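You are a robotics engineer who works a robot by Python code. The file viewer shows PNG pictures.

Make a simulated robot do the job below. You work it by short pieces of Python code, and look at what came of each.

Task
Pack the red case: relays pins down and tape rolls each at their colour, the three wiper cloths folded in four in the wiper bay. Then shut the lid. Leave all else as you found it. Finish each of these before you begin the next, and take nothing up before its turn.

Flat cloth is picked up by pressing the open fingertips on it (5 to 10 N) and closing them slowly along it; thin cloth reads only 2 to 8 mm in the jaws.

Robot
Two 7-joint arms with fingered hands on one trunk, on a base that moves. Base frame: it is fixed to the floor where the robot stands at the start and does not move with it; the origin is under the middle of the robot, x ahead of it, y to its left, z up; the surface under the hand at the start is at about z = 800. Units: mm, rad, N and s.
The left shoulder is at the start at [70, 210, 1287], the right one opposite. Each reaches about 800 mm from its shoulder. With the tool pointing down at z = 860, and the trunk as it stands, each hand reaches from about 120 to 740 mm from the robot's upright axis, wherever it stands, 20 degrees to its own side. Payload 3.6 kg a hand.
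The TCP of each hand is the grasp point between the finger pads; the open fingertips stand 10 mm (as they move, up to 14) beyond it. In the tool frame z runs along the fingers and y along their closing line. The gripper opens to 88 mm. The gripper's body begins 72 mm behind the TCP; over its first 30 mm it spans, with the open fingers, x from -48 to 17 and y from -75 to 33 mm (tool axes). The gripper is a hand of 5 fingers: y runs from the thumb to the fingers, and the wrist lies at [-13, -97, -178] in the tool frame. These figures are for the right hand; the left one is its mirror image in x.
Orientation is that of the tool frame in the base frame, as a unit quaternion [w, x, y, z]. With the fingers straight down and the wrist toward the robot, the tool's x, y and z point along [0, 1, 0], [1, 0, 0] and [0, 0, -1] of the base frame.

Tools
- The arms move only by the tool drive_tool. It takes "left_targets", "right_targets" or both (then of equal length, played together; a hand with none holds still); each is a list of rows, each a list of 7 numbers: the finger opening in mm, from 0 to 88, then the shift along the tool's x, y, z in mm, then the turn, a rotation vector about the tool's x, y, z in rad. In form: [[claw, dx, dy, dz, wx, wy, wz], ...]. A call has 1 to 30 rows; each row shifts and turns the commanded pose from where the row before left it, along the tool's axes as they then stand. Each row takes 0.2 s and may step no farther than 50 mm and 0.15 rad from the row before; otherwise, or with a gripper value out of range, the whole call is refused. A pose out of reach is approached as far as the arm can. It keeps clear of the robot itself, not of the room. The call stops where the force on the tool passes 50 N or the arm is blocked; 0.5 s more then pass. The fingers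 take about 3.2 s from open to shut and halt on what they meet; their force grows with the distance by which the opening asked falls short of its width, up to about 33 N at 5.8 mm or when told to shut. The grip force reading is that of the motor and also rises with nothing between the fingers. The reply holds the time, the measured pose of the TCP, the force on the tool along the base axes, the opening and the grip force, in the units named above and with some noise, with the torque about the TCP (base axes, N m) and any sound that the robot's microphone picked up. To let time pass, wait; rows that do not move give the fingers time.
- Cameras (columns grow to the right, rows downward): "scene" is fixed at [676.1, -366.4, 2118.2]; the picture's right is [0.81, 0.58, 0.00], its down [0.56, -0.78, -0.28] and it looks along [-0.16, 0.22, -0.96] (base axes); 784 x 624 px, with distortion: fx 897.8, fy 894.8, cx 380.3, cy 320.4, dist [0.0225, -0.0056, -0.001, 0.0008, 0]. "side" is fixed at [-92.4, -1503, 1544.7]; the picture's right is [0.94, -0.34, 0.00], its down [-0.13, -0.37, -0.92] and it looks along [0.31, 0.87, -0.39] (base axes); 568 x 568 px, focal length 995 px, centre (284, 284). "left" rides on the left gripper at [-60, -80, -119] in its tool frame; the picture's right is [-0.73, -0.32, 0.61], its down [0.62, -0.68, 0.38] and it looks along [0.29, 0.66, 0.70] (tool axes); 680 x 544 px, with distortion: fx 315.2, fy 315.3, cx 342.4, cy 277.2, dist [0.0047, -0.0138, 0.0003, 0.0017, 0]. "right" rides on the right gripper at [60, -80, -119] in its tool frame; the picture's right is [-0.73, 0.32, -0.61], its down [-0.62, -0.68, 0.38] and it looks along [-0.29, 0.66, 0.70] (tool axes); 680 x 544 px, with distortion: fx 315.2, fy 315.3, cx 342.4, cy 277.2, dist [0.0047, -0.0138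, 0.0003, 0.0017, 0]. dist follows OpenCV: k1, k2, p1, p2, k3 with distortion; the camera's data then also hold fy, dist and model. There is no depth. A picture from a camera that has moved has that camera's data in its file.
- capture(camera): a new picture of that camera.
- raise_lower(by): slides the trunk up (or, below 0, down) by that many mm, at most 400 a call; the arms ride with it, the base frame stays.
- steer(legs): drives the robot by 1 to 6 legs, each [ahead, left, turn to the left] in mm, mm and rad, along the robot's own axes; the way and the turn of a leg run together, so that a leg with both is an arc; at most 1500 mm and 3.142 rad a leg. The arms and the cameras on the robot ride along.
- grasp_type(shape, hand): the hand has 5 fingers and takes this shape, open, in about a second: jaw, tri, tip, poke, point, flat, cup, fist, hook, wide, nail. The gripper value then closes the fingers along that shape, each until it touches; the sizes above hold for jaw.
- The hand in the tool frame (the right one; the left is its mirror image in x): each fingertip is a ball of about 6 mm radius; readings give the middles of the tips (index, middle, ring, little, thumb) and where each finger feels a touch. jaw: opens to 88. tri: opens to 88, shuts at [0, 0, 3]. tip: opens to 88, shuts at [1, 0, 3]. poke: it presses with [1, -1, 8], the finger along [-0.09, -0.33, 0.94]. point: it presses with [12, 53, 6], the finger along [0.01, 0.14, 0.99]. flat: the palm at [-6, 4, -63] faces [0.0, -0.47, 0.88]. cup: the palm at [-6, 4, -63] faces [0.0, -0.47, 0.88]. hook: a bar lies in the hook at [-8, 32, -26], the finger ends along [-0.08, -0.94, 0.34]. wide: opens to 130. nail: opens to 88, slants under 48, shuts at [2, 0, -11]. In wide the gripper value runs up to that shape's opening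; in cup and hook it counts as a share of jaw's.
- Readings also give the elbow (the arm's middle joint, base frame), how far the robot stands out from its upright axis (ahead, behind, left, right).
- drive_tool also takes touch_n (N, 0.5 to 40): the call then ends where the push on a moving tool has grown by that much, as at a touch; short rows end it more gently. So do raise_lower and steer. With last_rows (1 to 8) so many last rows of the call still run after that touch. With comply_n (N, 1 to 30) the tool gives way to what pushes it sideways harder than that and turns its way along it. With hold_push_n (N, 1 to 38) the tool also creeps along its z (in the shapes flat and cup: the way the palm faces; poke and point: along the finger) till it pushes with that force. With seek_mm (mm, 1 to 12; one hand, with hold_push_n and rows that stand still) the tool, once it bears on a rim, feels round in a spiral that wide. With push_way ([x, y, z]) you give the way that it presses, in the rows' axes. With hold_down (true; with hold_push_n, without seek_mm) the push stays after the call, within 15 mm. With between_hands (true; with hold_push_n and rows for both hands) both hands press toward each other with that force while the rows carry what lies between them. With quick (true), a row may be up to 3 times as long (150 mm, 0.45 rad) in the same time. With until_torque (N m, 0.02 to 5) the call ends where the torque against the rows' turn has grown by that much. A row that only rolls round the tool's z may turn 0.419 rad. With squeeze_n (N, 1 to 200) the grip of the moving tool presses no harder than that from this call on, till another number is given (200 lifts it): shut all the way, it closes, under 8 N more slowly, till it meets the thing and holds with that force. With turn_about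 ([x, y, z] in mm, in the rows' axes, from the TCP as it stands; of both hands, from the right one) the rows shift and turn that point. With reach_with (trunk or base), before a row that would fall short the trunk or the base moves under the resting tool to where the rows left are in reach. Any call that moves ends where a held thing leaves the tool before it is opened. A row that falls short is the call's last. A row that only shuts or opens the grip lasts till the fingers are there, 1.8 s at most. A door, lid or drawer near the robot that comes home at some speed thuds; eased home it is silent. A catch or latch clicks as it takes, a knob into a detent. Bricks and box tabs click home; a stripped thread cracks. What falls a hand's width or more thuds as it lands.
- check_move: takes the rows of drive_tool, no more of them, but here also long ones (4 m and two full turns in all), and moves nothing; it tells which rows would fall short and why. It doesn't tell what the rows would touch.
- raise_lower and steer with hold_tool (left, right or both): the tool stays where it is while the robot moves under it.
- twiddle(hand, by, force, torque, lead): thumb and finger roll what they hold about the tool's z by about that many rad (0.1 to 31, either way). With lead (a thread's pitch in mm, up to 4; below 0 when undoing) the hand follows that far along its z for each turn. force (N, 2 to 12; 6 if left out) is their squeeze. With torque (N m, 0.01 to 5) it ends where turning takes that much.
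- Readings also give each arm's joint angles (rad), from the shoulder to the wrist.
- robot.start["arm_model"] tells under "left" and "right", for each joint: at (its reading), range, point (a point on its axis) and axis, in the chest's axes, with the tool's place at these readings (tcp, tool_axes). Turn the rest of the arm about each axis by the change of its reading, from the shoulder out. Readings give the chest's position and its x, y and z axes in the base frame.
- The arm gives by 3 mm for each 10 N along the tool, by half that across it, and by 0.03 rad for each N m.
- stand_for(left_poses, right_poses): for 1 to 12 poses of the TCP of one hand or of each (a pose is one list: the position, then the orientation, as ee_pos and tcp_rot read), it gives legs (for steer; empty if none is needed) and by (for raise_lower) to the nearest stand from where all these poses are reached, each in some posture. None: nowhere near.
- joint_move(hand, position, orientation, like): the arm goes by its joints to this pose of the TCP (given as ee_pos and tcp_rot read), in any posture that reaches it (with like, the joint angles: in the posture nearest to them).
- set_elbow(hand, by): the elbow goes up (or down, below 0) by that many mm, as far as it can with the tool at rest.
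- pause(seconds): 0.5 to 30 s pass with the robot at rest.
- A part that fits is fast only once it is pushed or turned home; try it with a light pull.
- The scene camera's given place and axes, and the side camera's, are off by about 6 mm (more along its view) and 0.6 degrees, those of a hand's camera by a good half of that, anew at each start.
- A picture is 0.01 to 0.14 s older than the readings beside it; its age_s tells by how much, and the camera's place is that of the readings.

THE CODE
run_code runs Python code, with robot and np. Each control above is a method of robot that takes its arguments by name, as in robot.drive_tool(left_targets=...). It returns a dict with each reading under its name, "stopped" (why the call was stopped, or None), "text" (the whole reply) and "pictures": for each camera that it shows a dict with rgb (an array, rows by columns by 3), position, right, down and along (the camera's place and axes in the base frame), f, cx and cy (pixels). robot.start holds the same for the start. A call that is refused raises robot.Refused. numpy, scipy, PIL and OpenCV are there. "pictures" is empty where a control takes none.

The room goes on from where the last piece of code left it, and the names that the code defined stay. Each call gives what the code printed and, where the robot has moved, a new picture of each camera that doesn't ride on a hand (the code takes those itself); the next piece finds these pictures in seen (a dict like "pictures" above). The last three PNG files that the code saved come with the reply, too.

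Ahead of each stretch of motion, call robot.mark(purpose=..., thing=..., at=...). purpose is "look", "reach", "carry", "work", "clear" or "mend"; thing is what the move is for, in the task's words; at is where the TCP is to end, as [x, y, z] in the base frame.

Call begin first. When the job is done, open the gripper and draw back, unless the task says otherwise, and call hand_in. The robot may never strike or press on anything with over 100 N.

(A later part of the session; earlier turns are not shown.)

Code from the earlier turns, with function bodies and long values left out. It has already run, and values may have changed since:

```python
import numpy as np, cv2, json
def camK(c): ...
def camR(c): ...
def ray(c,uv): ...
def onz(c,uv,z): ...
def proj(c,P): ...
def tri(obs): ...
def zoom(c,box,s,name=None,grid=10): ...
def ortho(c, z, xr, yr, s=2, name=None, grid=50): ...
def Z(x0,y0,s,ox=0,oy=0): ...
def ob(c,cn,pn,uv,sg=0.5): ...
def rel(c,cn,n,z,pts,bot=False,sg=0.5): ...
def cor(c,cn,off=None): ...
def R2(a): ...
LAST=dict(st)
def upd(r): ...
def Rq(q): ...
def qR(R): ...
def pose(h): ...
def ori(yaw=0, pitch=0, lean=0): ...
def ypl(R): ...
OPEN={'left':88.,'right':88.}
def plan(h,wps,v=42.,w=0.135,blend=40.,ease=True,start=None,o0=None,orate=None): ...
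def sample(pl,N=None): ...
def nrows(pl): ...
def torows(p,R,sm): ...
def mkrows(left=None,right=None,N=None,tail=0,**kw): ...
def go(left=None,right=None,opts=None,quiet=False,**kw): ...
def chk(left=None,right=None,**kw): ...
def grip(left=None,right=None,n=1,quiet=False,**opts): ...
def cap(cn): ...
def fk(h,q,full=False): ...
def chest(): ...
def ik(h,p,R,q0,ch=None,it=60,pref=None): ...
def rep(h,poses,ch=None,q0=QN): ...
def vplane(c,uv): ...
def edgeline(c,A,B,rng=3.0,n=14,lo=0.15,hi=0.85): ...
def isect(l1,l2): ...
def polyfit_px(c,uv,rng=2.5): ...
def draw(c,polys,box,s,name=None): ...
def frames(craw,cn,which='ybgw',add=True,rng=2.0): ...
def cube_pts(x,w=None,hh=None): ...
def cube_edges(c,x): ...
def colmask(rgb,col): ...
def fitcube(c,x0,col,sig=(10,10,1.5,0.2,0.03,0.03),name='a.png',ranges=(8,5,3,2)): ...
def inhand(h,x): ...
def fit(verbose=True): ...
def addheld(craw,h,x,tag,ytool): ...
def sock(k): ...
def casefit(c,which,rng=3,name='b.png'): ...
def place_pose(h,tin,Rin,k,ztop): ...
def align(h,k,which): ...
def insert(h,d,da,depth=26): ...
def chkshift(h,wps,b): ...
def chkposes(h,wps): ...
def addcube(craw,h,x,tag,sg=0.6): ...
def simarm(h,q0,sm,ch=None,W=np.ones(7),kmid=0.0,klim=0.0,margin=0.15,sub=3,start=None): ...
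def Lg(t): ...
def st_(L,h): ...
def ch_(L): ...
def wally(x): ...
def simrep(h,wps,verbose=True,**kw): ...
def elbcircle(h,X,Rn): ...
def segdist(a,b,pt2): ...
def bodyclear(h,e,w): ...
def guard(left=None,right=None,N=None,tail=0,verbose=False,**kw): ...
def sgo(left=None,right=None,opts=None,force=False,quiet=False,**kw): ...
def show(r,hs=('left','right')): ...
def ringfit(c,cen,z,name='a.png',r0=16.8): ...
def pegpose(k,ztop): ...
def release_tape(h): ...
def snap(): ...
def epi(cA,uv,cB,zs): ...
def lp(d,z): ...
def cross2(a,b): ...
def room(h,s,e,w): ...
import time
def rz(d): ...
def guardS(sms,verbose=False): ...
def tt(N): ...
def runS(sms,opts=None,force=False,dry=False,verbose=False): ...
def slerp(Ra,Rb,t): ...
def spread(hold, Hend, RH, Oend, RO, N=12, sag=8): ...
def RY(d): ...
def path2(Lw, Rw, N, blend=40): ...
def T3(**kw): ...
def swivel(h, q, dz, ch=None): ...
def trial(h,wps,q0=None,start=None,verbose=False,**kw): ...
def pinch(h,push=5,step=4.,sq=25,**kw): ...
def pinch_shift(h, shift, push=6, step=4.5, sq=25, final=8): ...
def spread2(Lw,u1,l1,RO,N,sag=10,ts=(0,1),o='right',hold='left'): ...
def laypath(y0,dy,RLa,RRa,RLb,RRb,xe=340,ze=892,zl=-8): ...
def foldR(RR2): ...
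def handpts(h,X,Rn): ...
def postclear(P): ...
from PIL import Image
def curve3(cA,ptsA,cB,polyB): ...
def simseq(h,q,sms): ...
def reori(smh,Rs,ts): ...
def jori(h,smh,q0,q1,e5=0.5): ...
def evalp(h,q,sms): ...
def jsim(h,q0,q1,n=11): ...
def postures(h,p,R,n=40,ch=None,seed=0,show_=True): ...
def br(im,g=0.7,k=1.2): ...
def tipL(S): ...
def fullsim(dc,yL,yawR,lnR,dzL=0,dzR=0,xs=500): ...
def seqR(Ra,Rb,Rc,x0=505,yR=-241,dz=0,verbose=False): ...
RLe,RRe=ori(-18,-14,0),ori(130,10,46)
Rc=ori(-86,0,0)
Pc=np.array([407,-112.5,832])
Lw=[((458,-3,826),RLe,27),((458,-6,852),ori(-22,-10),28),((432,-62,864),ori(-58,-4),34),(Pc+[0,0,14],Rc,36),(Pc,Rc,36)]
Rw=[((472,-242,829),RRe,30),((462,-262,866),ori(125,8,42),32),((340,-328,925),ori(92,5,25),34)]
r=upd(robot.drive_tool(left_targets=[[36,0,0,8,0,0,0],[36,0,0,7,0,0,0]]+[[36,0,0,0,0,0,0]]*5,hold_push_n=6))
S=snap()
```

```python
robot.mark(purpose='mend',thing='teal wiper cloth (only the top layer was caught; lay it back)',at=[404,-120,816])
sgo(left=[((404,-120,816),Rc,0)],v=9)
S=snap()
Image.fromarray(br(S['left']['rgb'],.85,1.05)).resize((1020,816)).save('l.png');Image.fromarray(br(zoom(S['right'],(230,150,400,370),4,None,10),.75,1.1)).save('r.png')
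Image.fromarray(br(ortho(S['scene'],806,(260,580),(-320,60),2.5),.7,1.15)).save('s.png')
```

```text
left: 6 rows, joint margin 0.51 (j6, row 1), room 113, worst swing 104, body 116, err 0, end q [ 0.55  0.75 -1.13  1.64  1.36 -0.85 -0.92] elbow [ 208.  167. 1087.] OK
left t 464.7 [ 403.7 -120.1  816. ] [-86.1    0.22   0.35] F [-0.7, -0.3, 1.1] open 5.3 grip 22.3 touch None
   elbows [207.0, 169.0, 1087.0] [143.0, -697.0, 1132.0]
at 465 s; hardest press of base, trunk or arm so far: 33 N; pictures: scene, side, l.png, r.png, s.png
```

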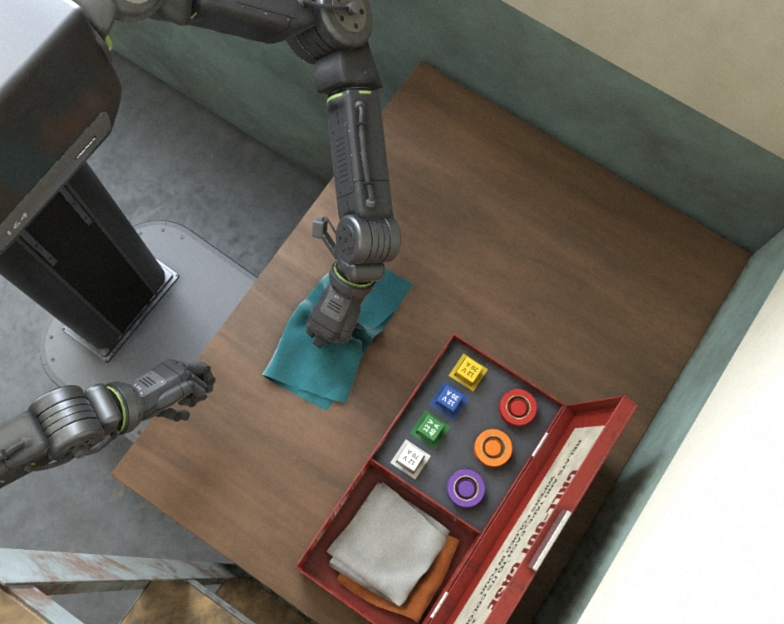

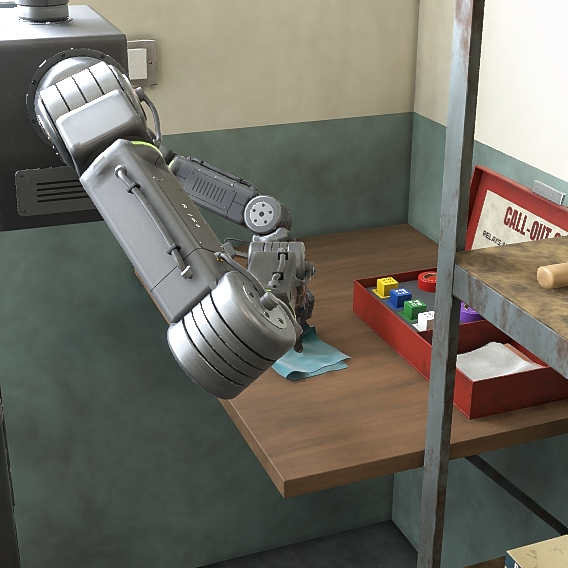

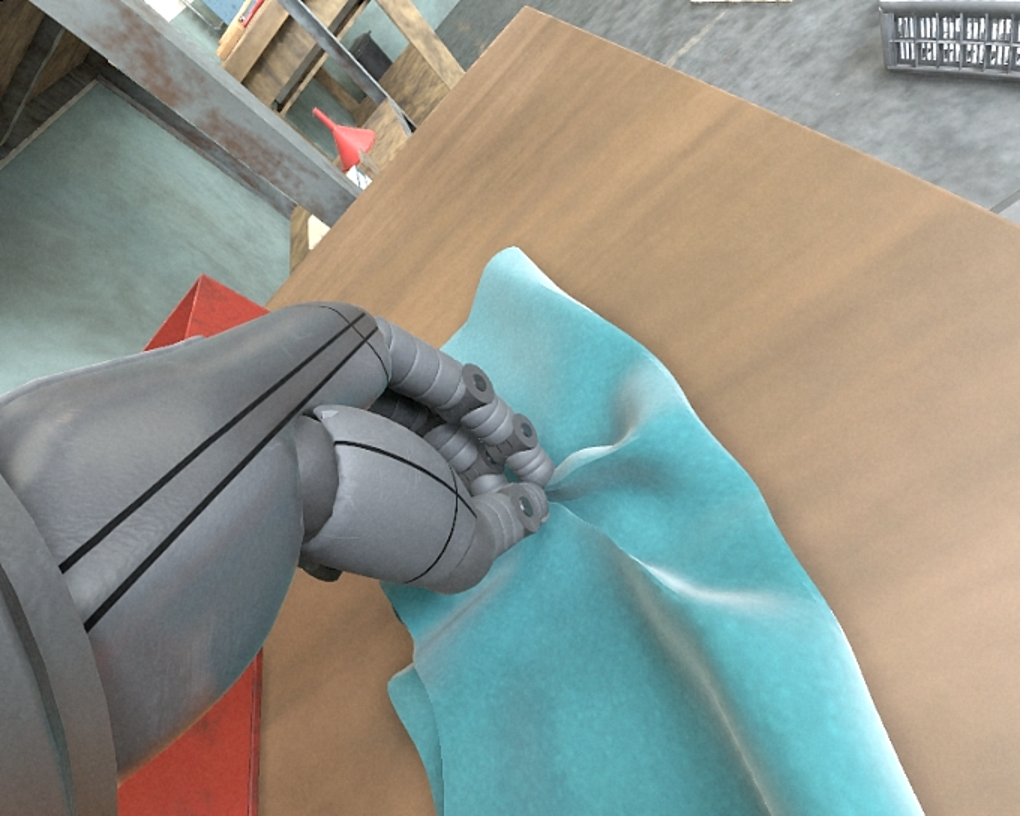

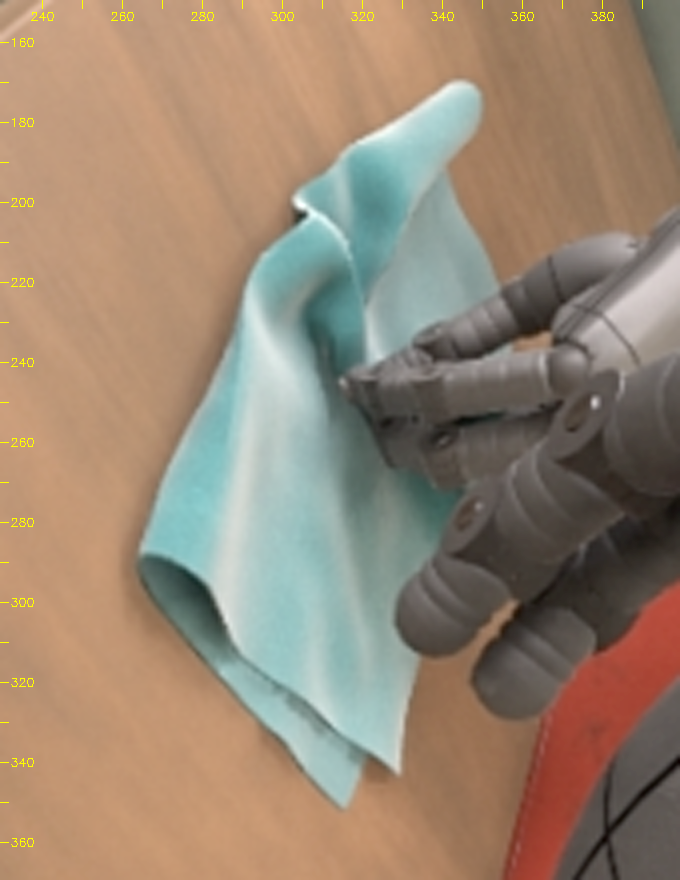

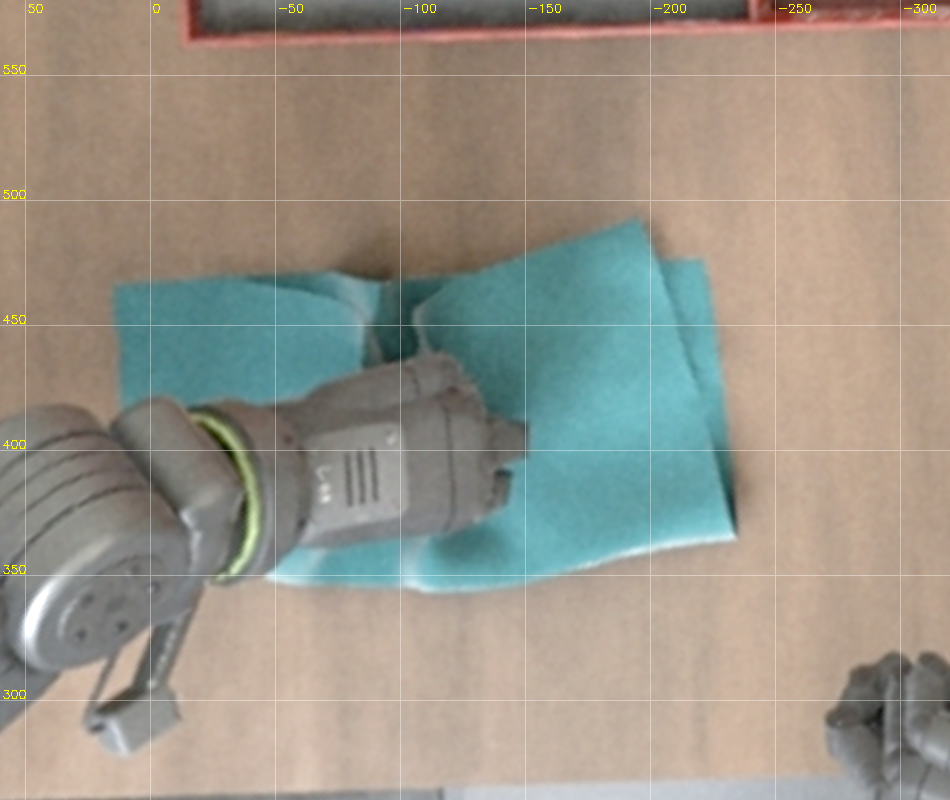

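```python
robot.mark(purpose='mend',thing='teal wiper cloth (smooth the ridge)',at=[440,-97,842])
Rs_=ori(-86,1,0)
sgo(left=[((404,-120,817),Rc,22),((404,-118,840),Rc,36),((440,-97,844),Rs_,52)],v=20,orate=6.5,blend=10)
S=snap()
Image.fromarray(br(S['left']['rgb'],.85,1.05)).resize((1020,816)).save('l.png');Image.fromarray(br(zoom(S['right'],(230,150,400,370),4,None,10),.75,1.1)).save('r.png')
Image.fromarray(br(ortho(S['scene'],806,(260,580),(-320,60),2.5),.7,1.15)).save('s.png');print(LAST['left_fingertips'])
```

```text
left: 10 rows, joint margin 0.48 (j6, row 10), room 116, worst swing 107, body 116, err 0, end q [ 0.62  0.76 -1.08  1.58  1.49 -0.93 -1.03] elbow [ 220.  172. 1100.] OK
left t 467.2 [439.8 -96.8 844.2] [-86.1    0.68   0.14] F [-1.1, 0.3, 0.2] open 52.9 grip 0.0 touch None
   elbows [219.0, 173.0, 1100.0] [143.0, -697.0, 1132.0]
[[-7.4, 31.7, 3.2], [7.5, 32.1, 3.2], [22.0, -5.8, -47.4], [30.6, -7.0, -52.8], [0.3, -32.3, 3.3]]
at 467 s; hardest press of base, trunk or arm so far: 33 N; pictures: scene, side, l.png, r.png, s.png
```

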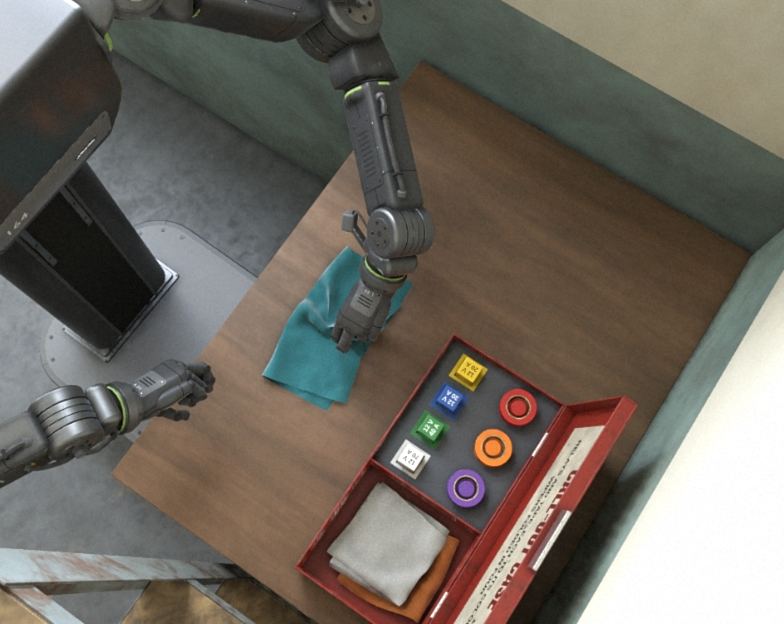

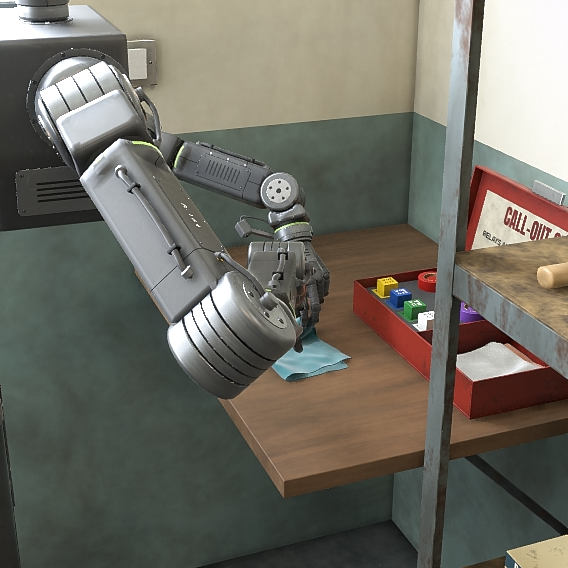

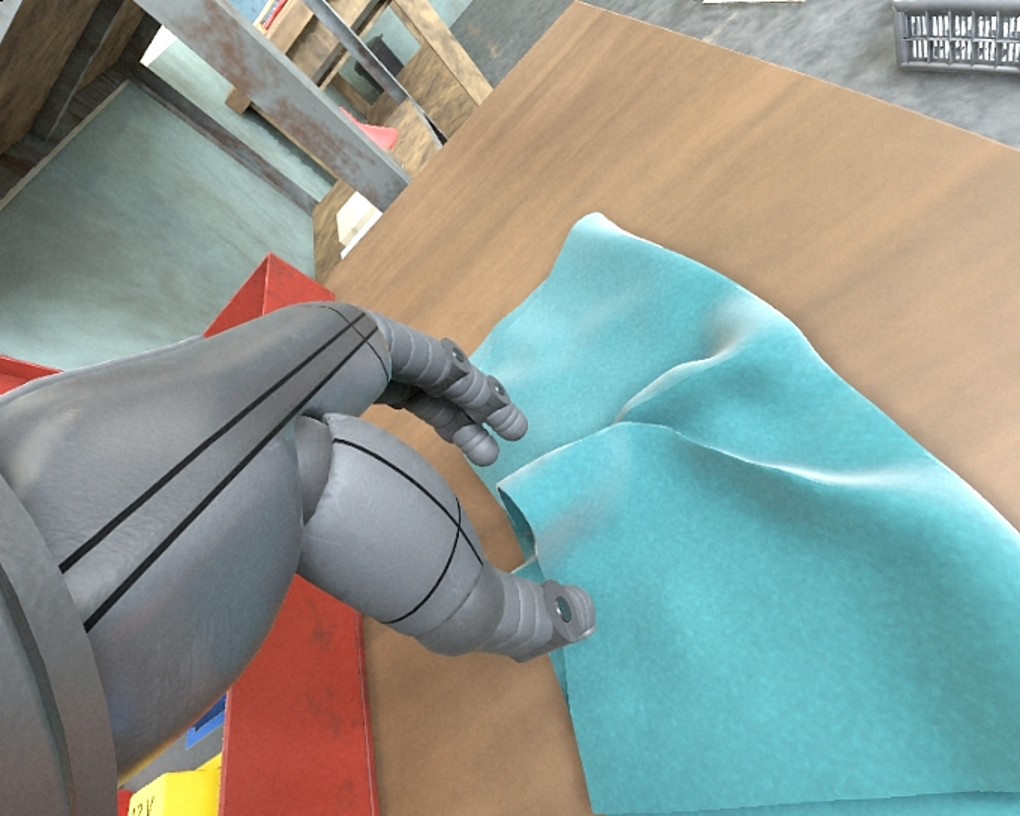

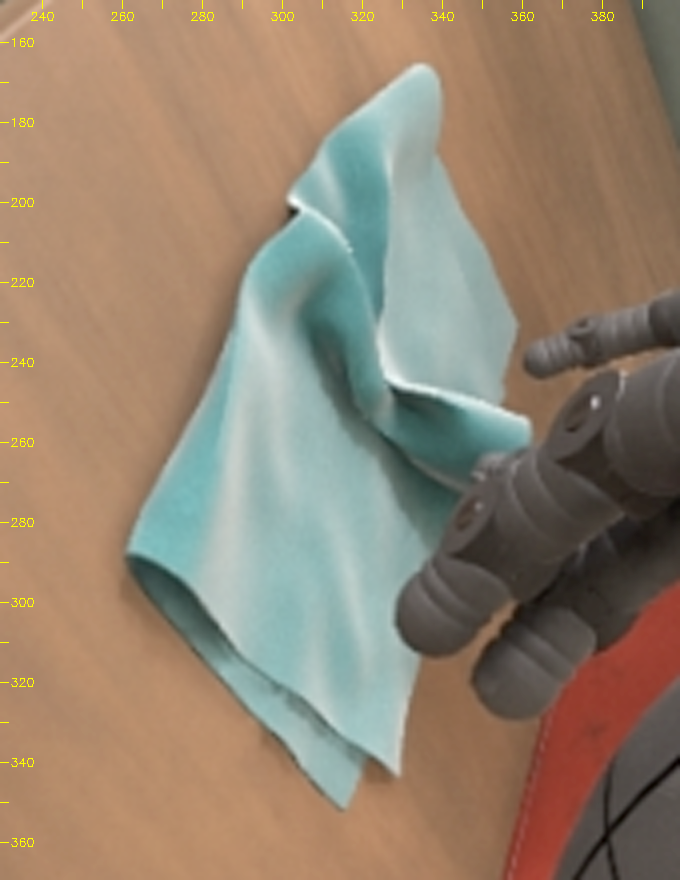

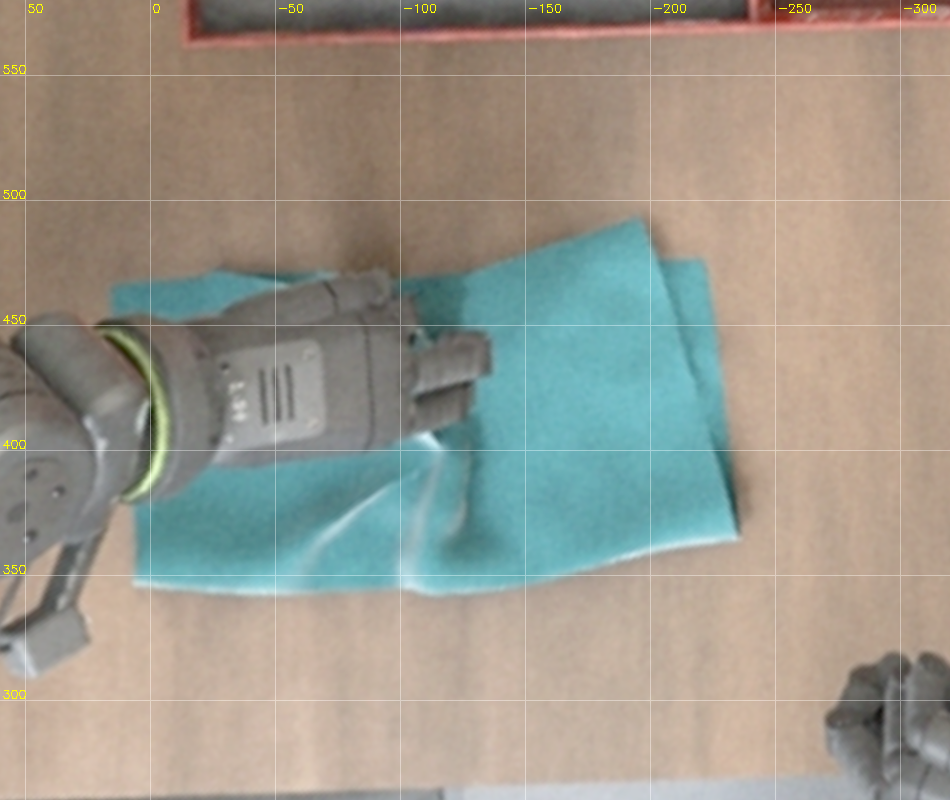

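```python
a=br(ortho(S['left'],804,(320,510),(-260,40),3,None,25),.9,1.0)
Image.fromarray(a).save('a.png')
Image.fromarray(br(zoom(S['scene'],(320,230,430,340),8,None,10),.6,1.2)).save('s.png')
```

```text
at 467 s; hardest press of base, trunk or arm so far: 33 N; pictures: a.png, s.png
```

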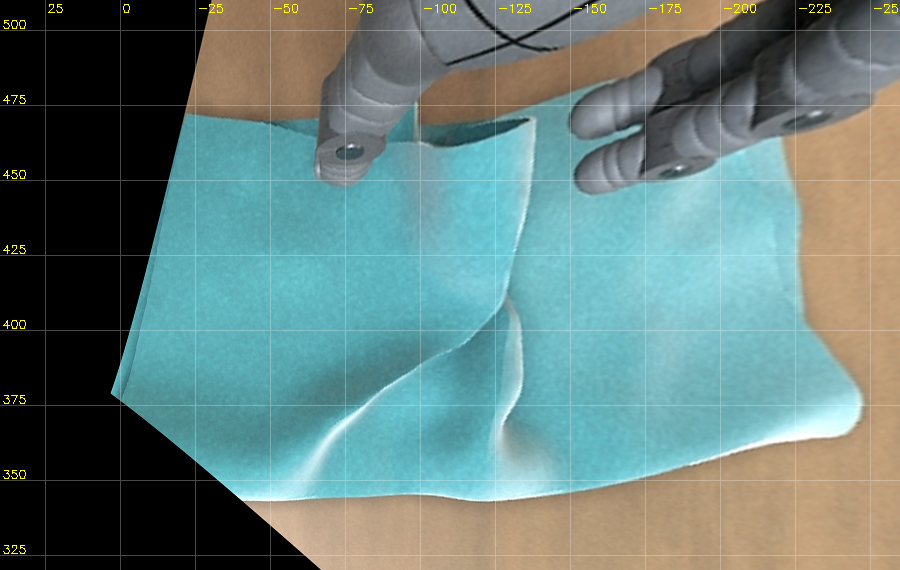

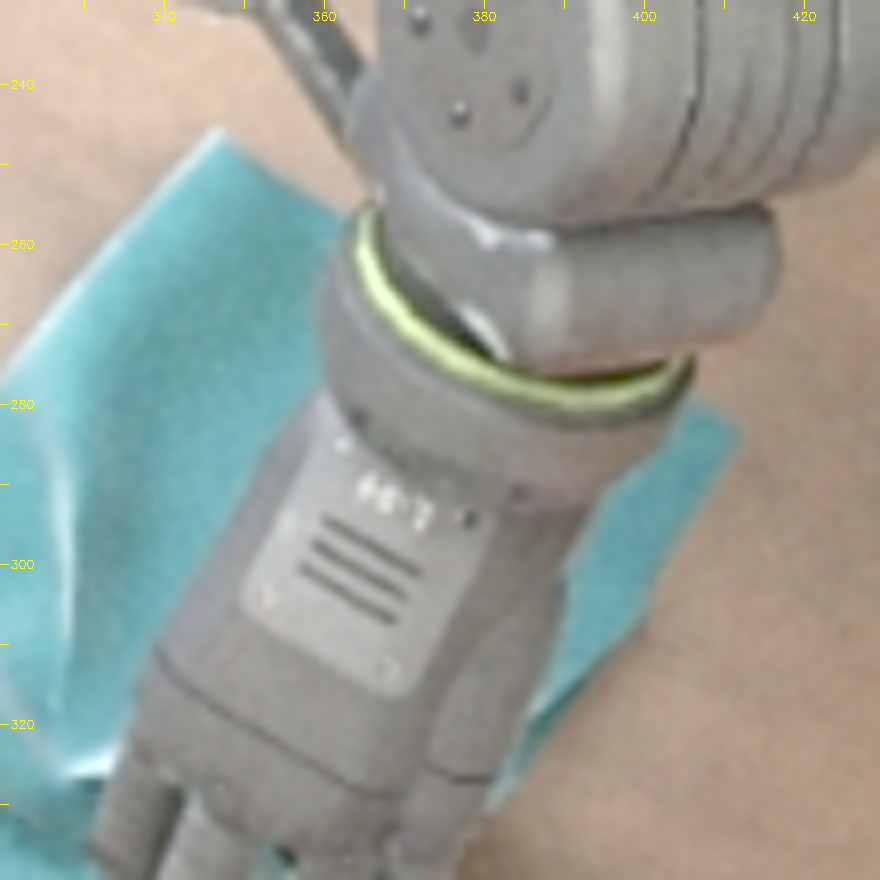

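```python
def spreadpress(o1,push=5,step=5.,shift=0):
    o0=OPEN['left'];n=int(np.ceil((o1-o0)/step))
    rows=[[float(o),0,shift/n,0,0,0,0] for o in np.linspace(o0,o1,n+1)[1:]]+[[o1,0,0,0,0,0,0]]
    r=upd(robot.drive_tool(left_targets=rows,hold_push_n=push));OPEN['left']=o1;show(r,['left']);print(LAST['left_fingertips']);return r
robot.mark(purpose='mend',thing='teal wiper cloth (smooth the ridge)',at=[442,-97,811])
sgo(left=[((442,-97,817),Rs_,52)],v=16)
r=upd(robot.drive_tool(left_targets=[[52,0,0,0,0,0,0]]*4,hold_push_n=5));show(r,['left'])
spreadpress(88)
S=snap()
Image.fromarray(br(S['left']['rgb'],.85,1.05)).resize((1020,816)).save('l.png');Image.fromarray(br(zoom(S['right'],(230,150,400,370),4,None,10),.75,1.1)).save('r.png')
Image.fromarray(br(ortho(S['scene'],806,(260,580),(-320,60),2.5),.7,1.15)).save('s.png')
```

```text
left: 2 rows, joint margin 0.49 (j6, row 1), room 126, worst swing 116, body 114, err 0, end q [ 0.59  0.72 -1.08  1.48  1.5  -0.9  -1.1 ] elbow [ 220.  160. 1089.] OK
left t 468.1 [442.  -96.8 816.7] [-8.61e+01  1.15e+00 -8.00e-02] F [0.2, 0.2, 0.6] open 52.9 grip 0.0 touch None
   elbows [218.0, 162.0, 1089.0] [143.0, -697.0, 1132.0]
left t 469.6 [442.1 -97.5 811.7] [-86.1    1.04  -0.19] F [0.4, 0.0, 2.4] open 53.2 grip 0.1 touch None
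left t 473.4 [442.  -97.8 809.8] [-86.1    1.04  -0.19] F [-0.4, -1.3, 4.6] open 86.8 grip 0.2 touch None
[[-7.0, 47.9, 2.5], [7.6, 50.4, 2.5], [22.0, -5.8, -47.4], [30.6, -7.0, -52.8], [-0.4, -50.1, 1.3]]
at 473 s; hardest press of base, trunk or arm so far: 33 N; pictures: scene, side, l.png, r.png, s.png
```

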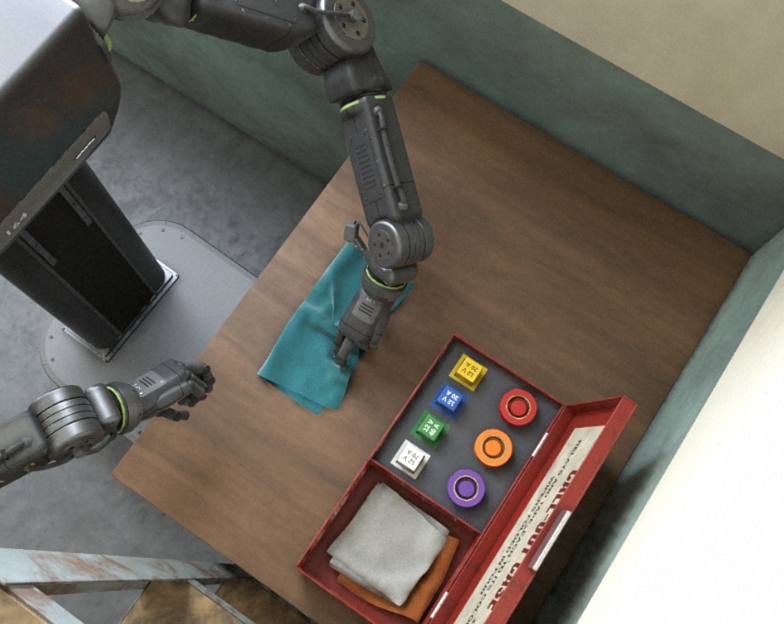

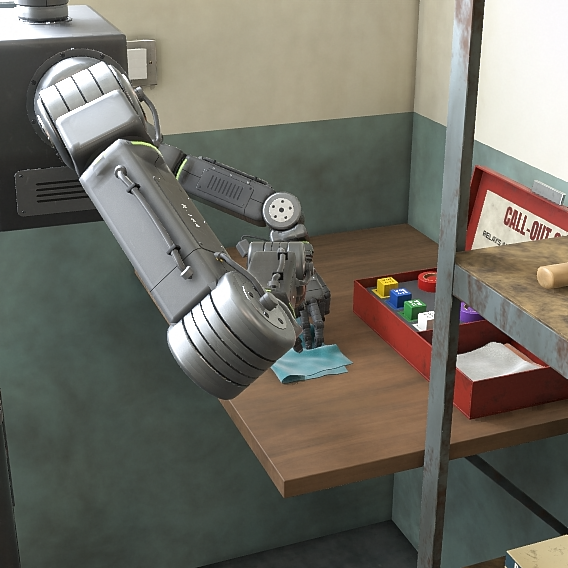

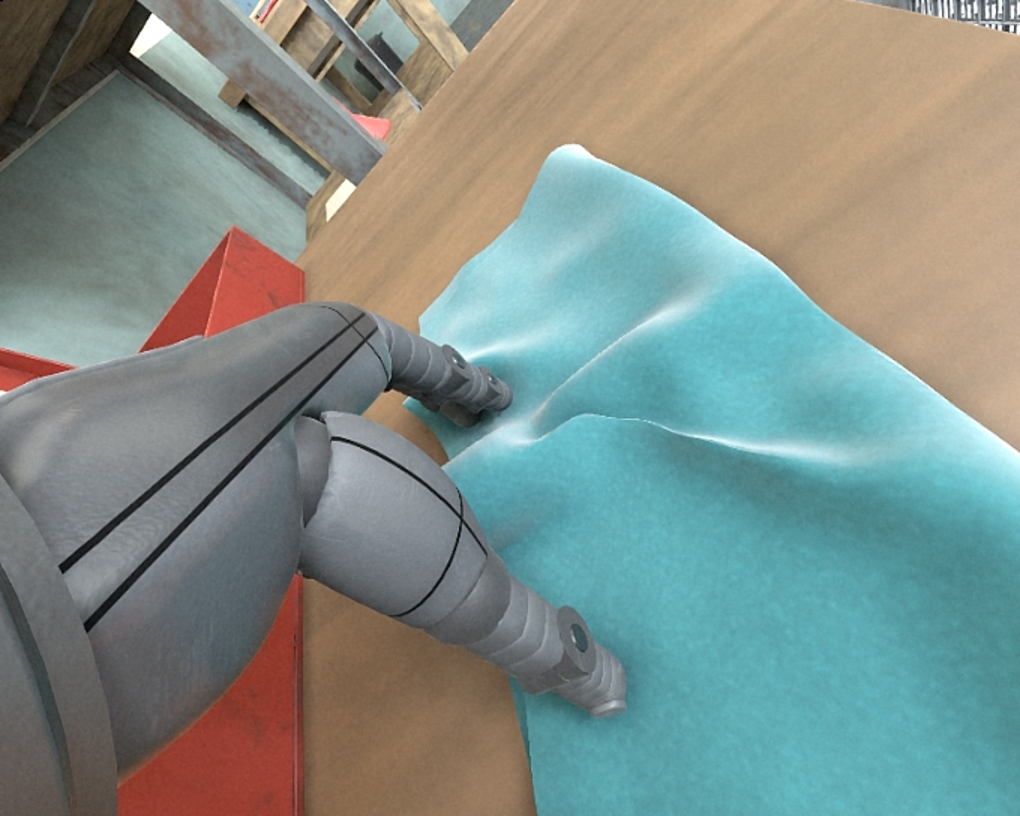

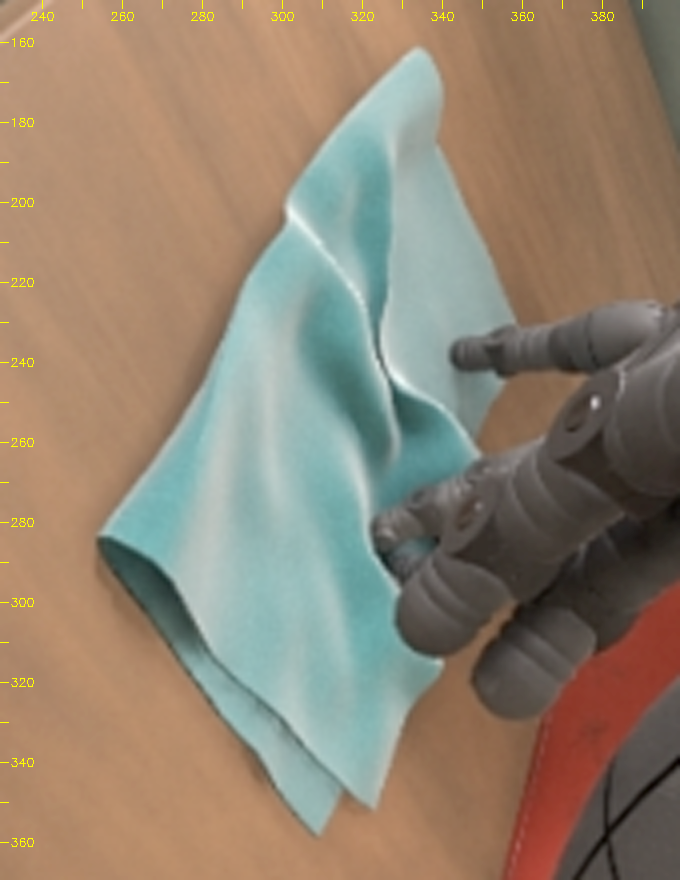

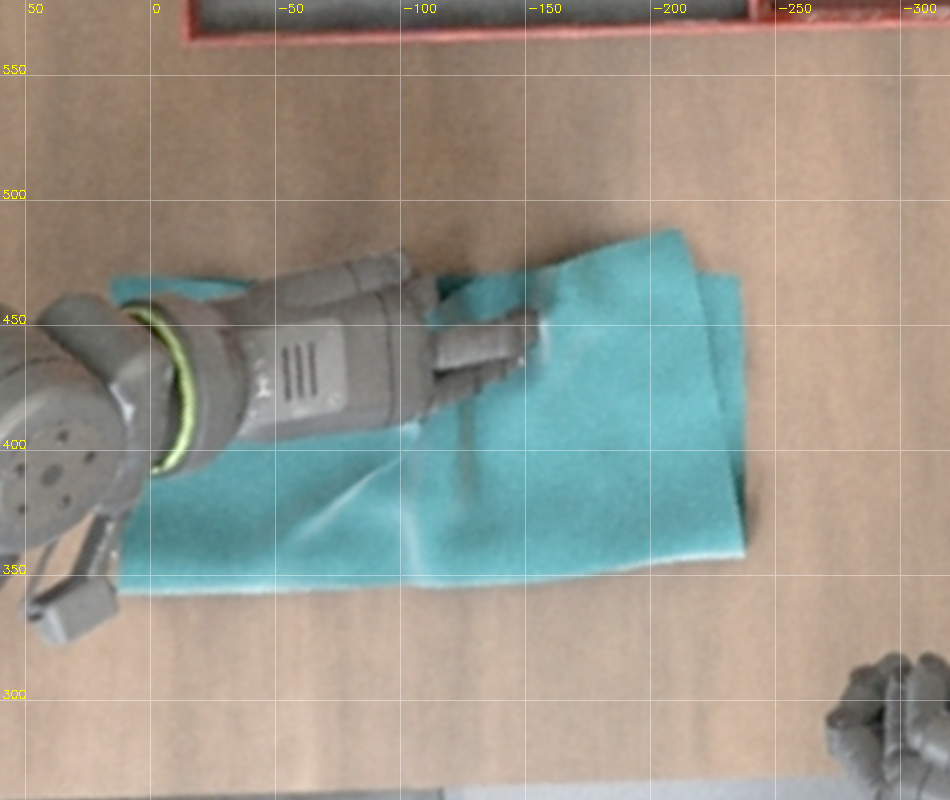

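```python
sgo(left=[((442,-98,836),Rs_,86),((442,-100,844),Rs_,48)],v=20,orate=6.5,blend=8)
S=snap()
Image.fromarray(br(S['left']['rgb'],.85,1.05)).resize((1020,816)).save('l.png')
Image.fromarray(br(ortho(S['left'],804,(320,510),(-260,40),3,None,25),.9,1.0)).save('a.png')
Image.fromarray(br(ortho(S['scene'],806,(260,580),(-320,60),2.5),.7,1.15)).save('s.png')
```

```text
left: 9 rows, joint margin 0.48 (j6, row 9), room 124, worst swing 114, body 114, err 0, end q [ 0.62  0.75 -1.07  1.57  1.48 -0.94 -1.03] elbow [ 221.  168. 1098.] OK
left t 476.4 [441.8 -99.  841.9] [-85.65   1.15  -0.19] F [-0.1, -0.3, 0.1] open 46.8 grip 0.1 touch None
   elbows [218.0, 171.0, 1097.0] [143.0, -697.0, 1132.0]
at 476 s; hardest press of base, trunk or arm so far: 33 N; pictures: scene, side, l.png, a.png, s.png
```

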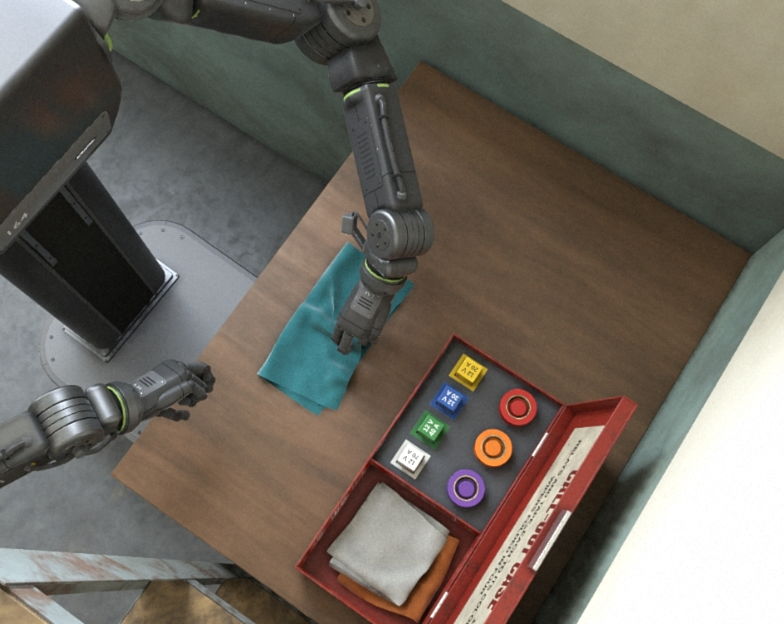

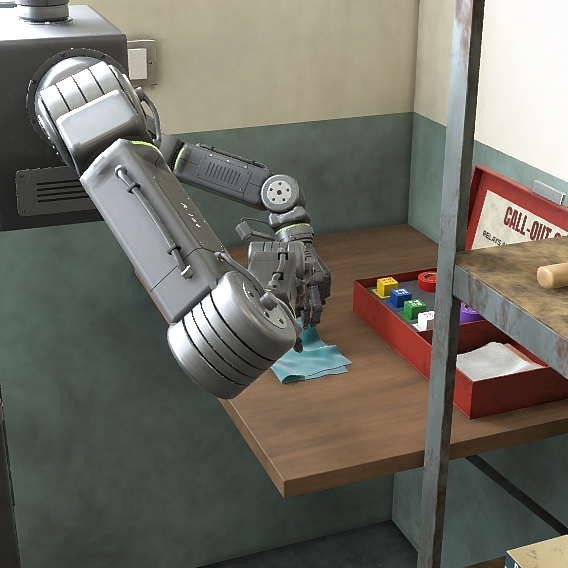

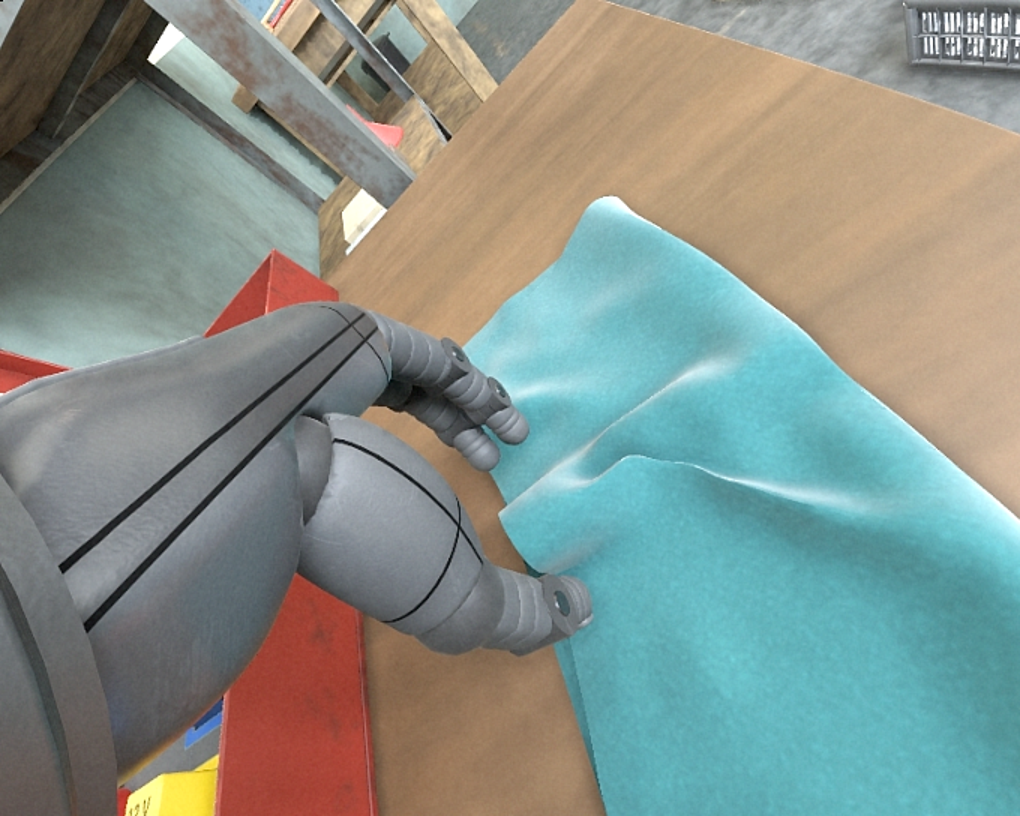

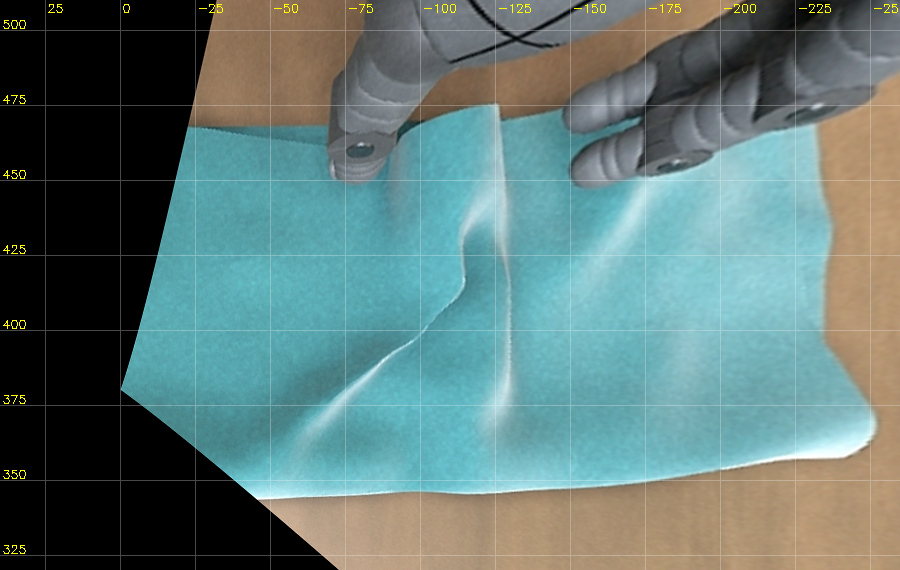

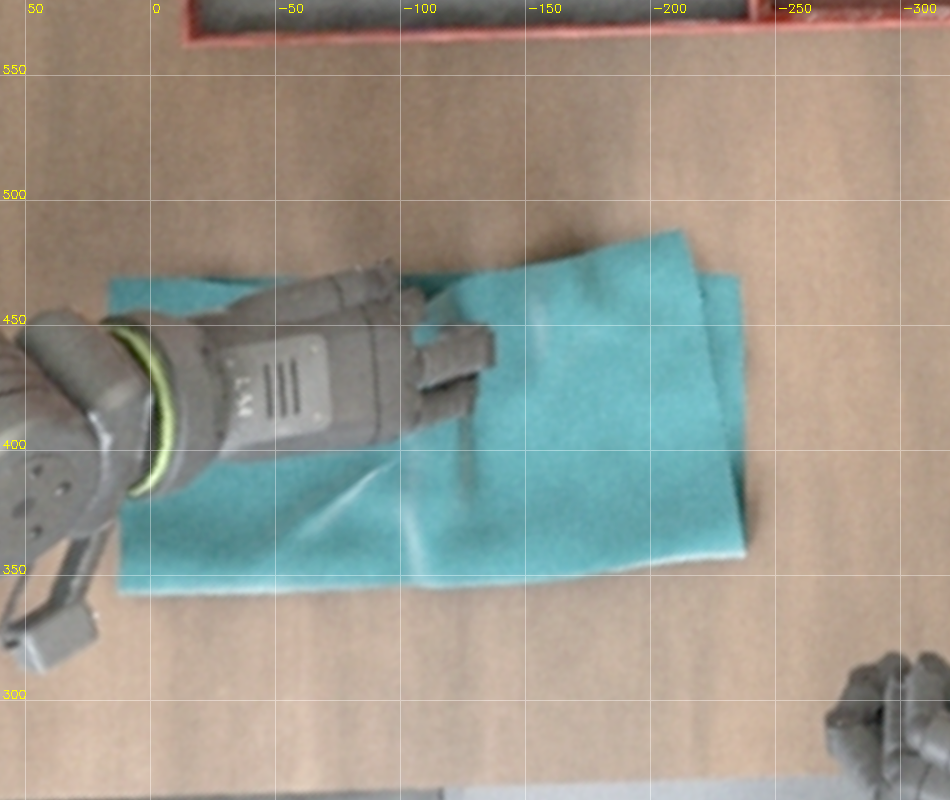

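```python
Rs_=ori(-86,3,0)
sgo(left=[((442,-100,816),Rs_,48)],v=16)
r=upd(robot.drive_tool(left_targets=[[48,0,0,0,0,0,0]]*4,hold_push_n=6));show(r,['left'])
spreadpress(70,push=6,step=5.5)
S=snap()
Image.fromarray(br(S['left']['rgb'],.85,1.05)).resize((1020,816)).save('l.png');Image.fromarray(br(zoom(S['right'],(230,150,400,370),4,None,10),.75,1.1)).save('r.png')
Image.fromarray(br(ortho(S['scene'],806,(260,580),(-320,60),2.5),.7,1.15)).save('s.png')
```

```text
left: 2 rows, joint margin 0.50 (j6, row 1), room 128, worst swing 117, body 113, err 0, end q [ 0.57  0.71 -1.05  1.47  1.54 -0.9  -1.15] elbow [ 217.  159. 1085.] OK
left t 477.3 [ 442.6 -100.8  816.4] [-86.21   3.09   0.1 ] F [-0.3, 0.0, 0.8] open 47.9 grip 0.1 touch None
   elbows [216.0, 159.0, 1085.0] [143.0, -697.0, 1132.0]
left t 478.4 [ 442.3 -100.8  812.6] [-8.61e+01  2.87e+00 -2.00e-02] F [0.1, 0.4, 6.7] open 47.9 grip 0.0 touch None
left t 480.6 [442.5 -99.6 813.1] [-86.1    2.41  -0.15] F [0.2, 2.8, 10.3] open 60.2 grip 0.1 touch None
[[-6.8, 30.8, 3.3], [6.9, 29.5, 3.1], [20.9, -5.8, -49.1], [30.0, -7.4, -53.6], [1.5, -32.2, 3.4]]
at 481 s; hardest press of base, trunk or arm so far: 33 N; pictures: scene, side, l.png, r.png, s.png
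```

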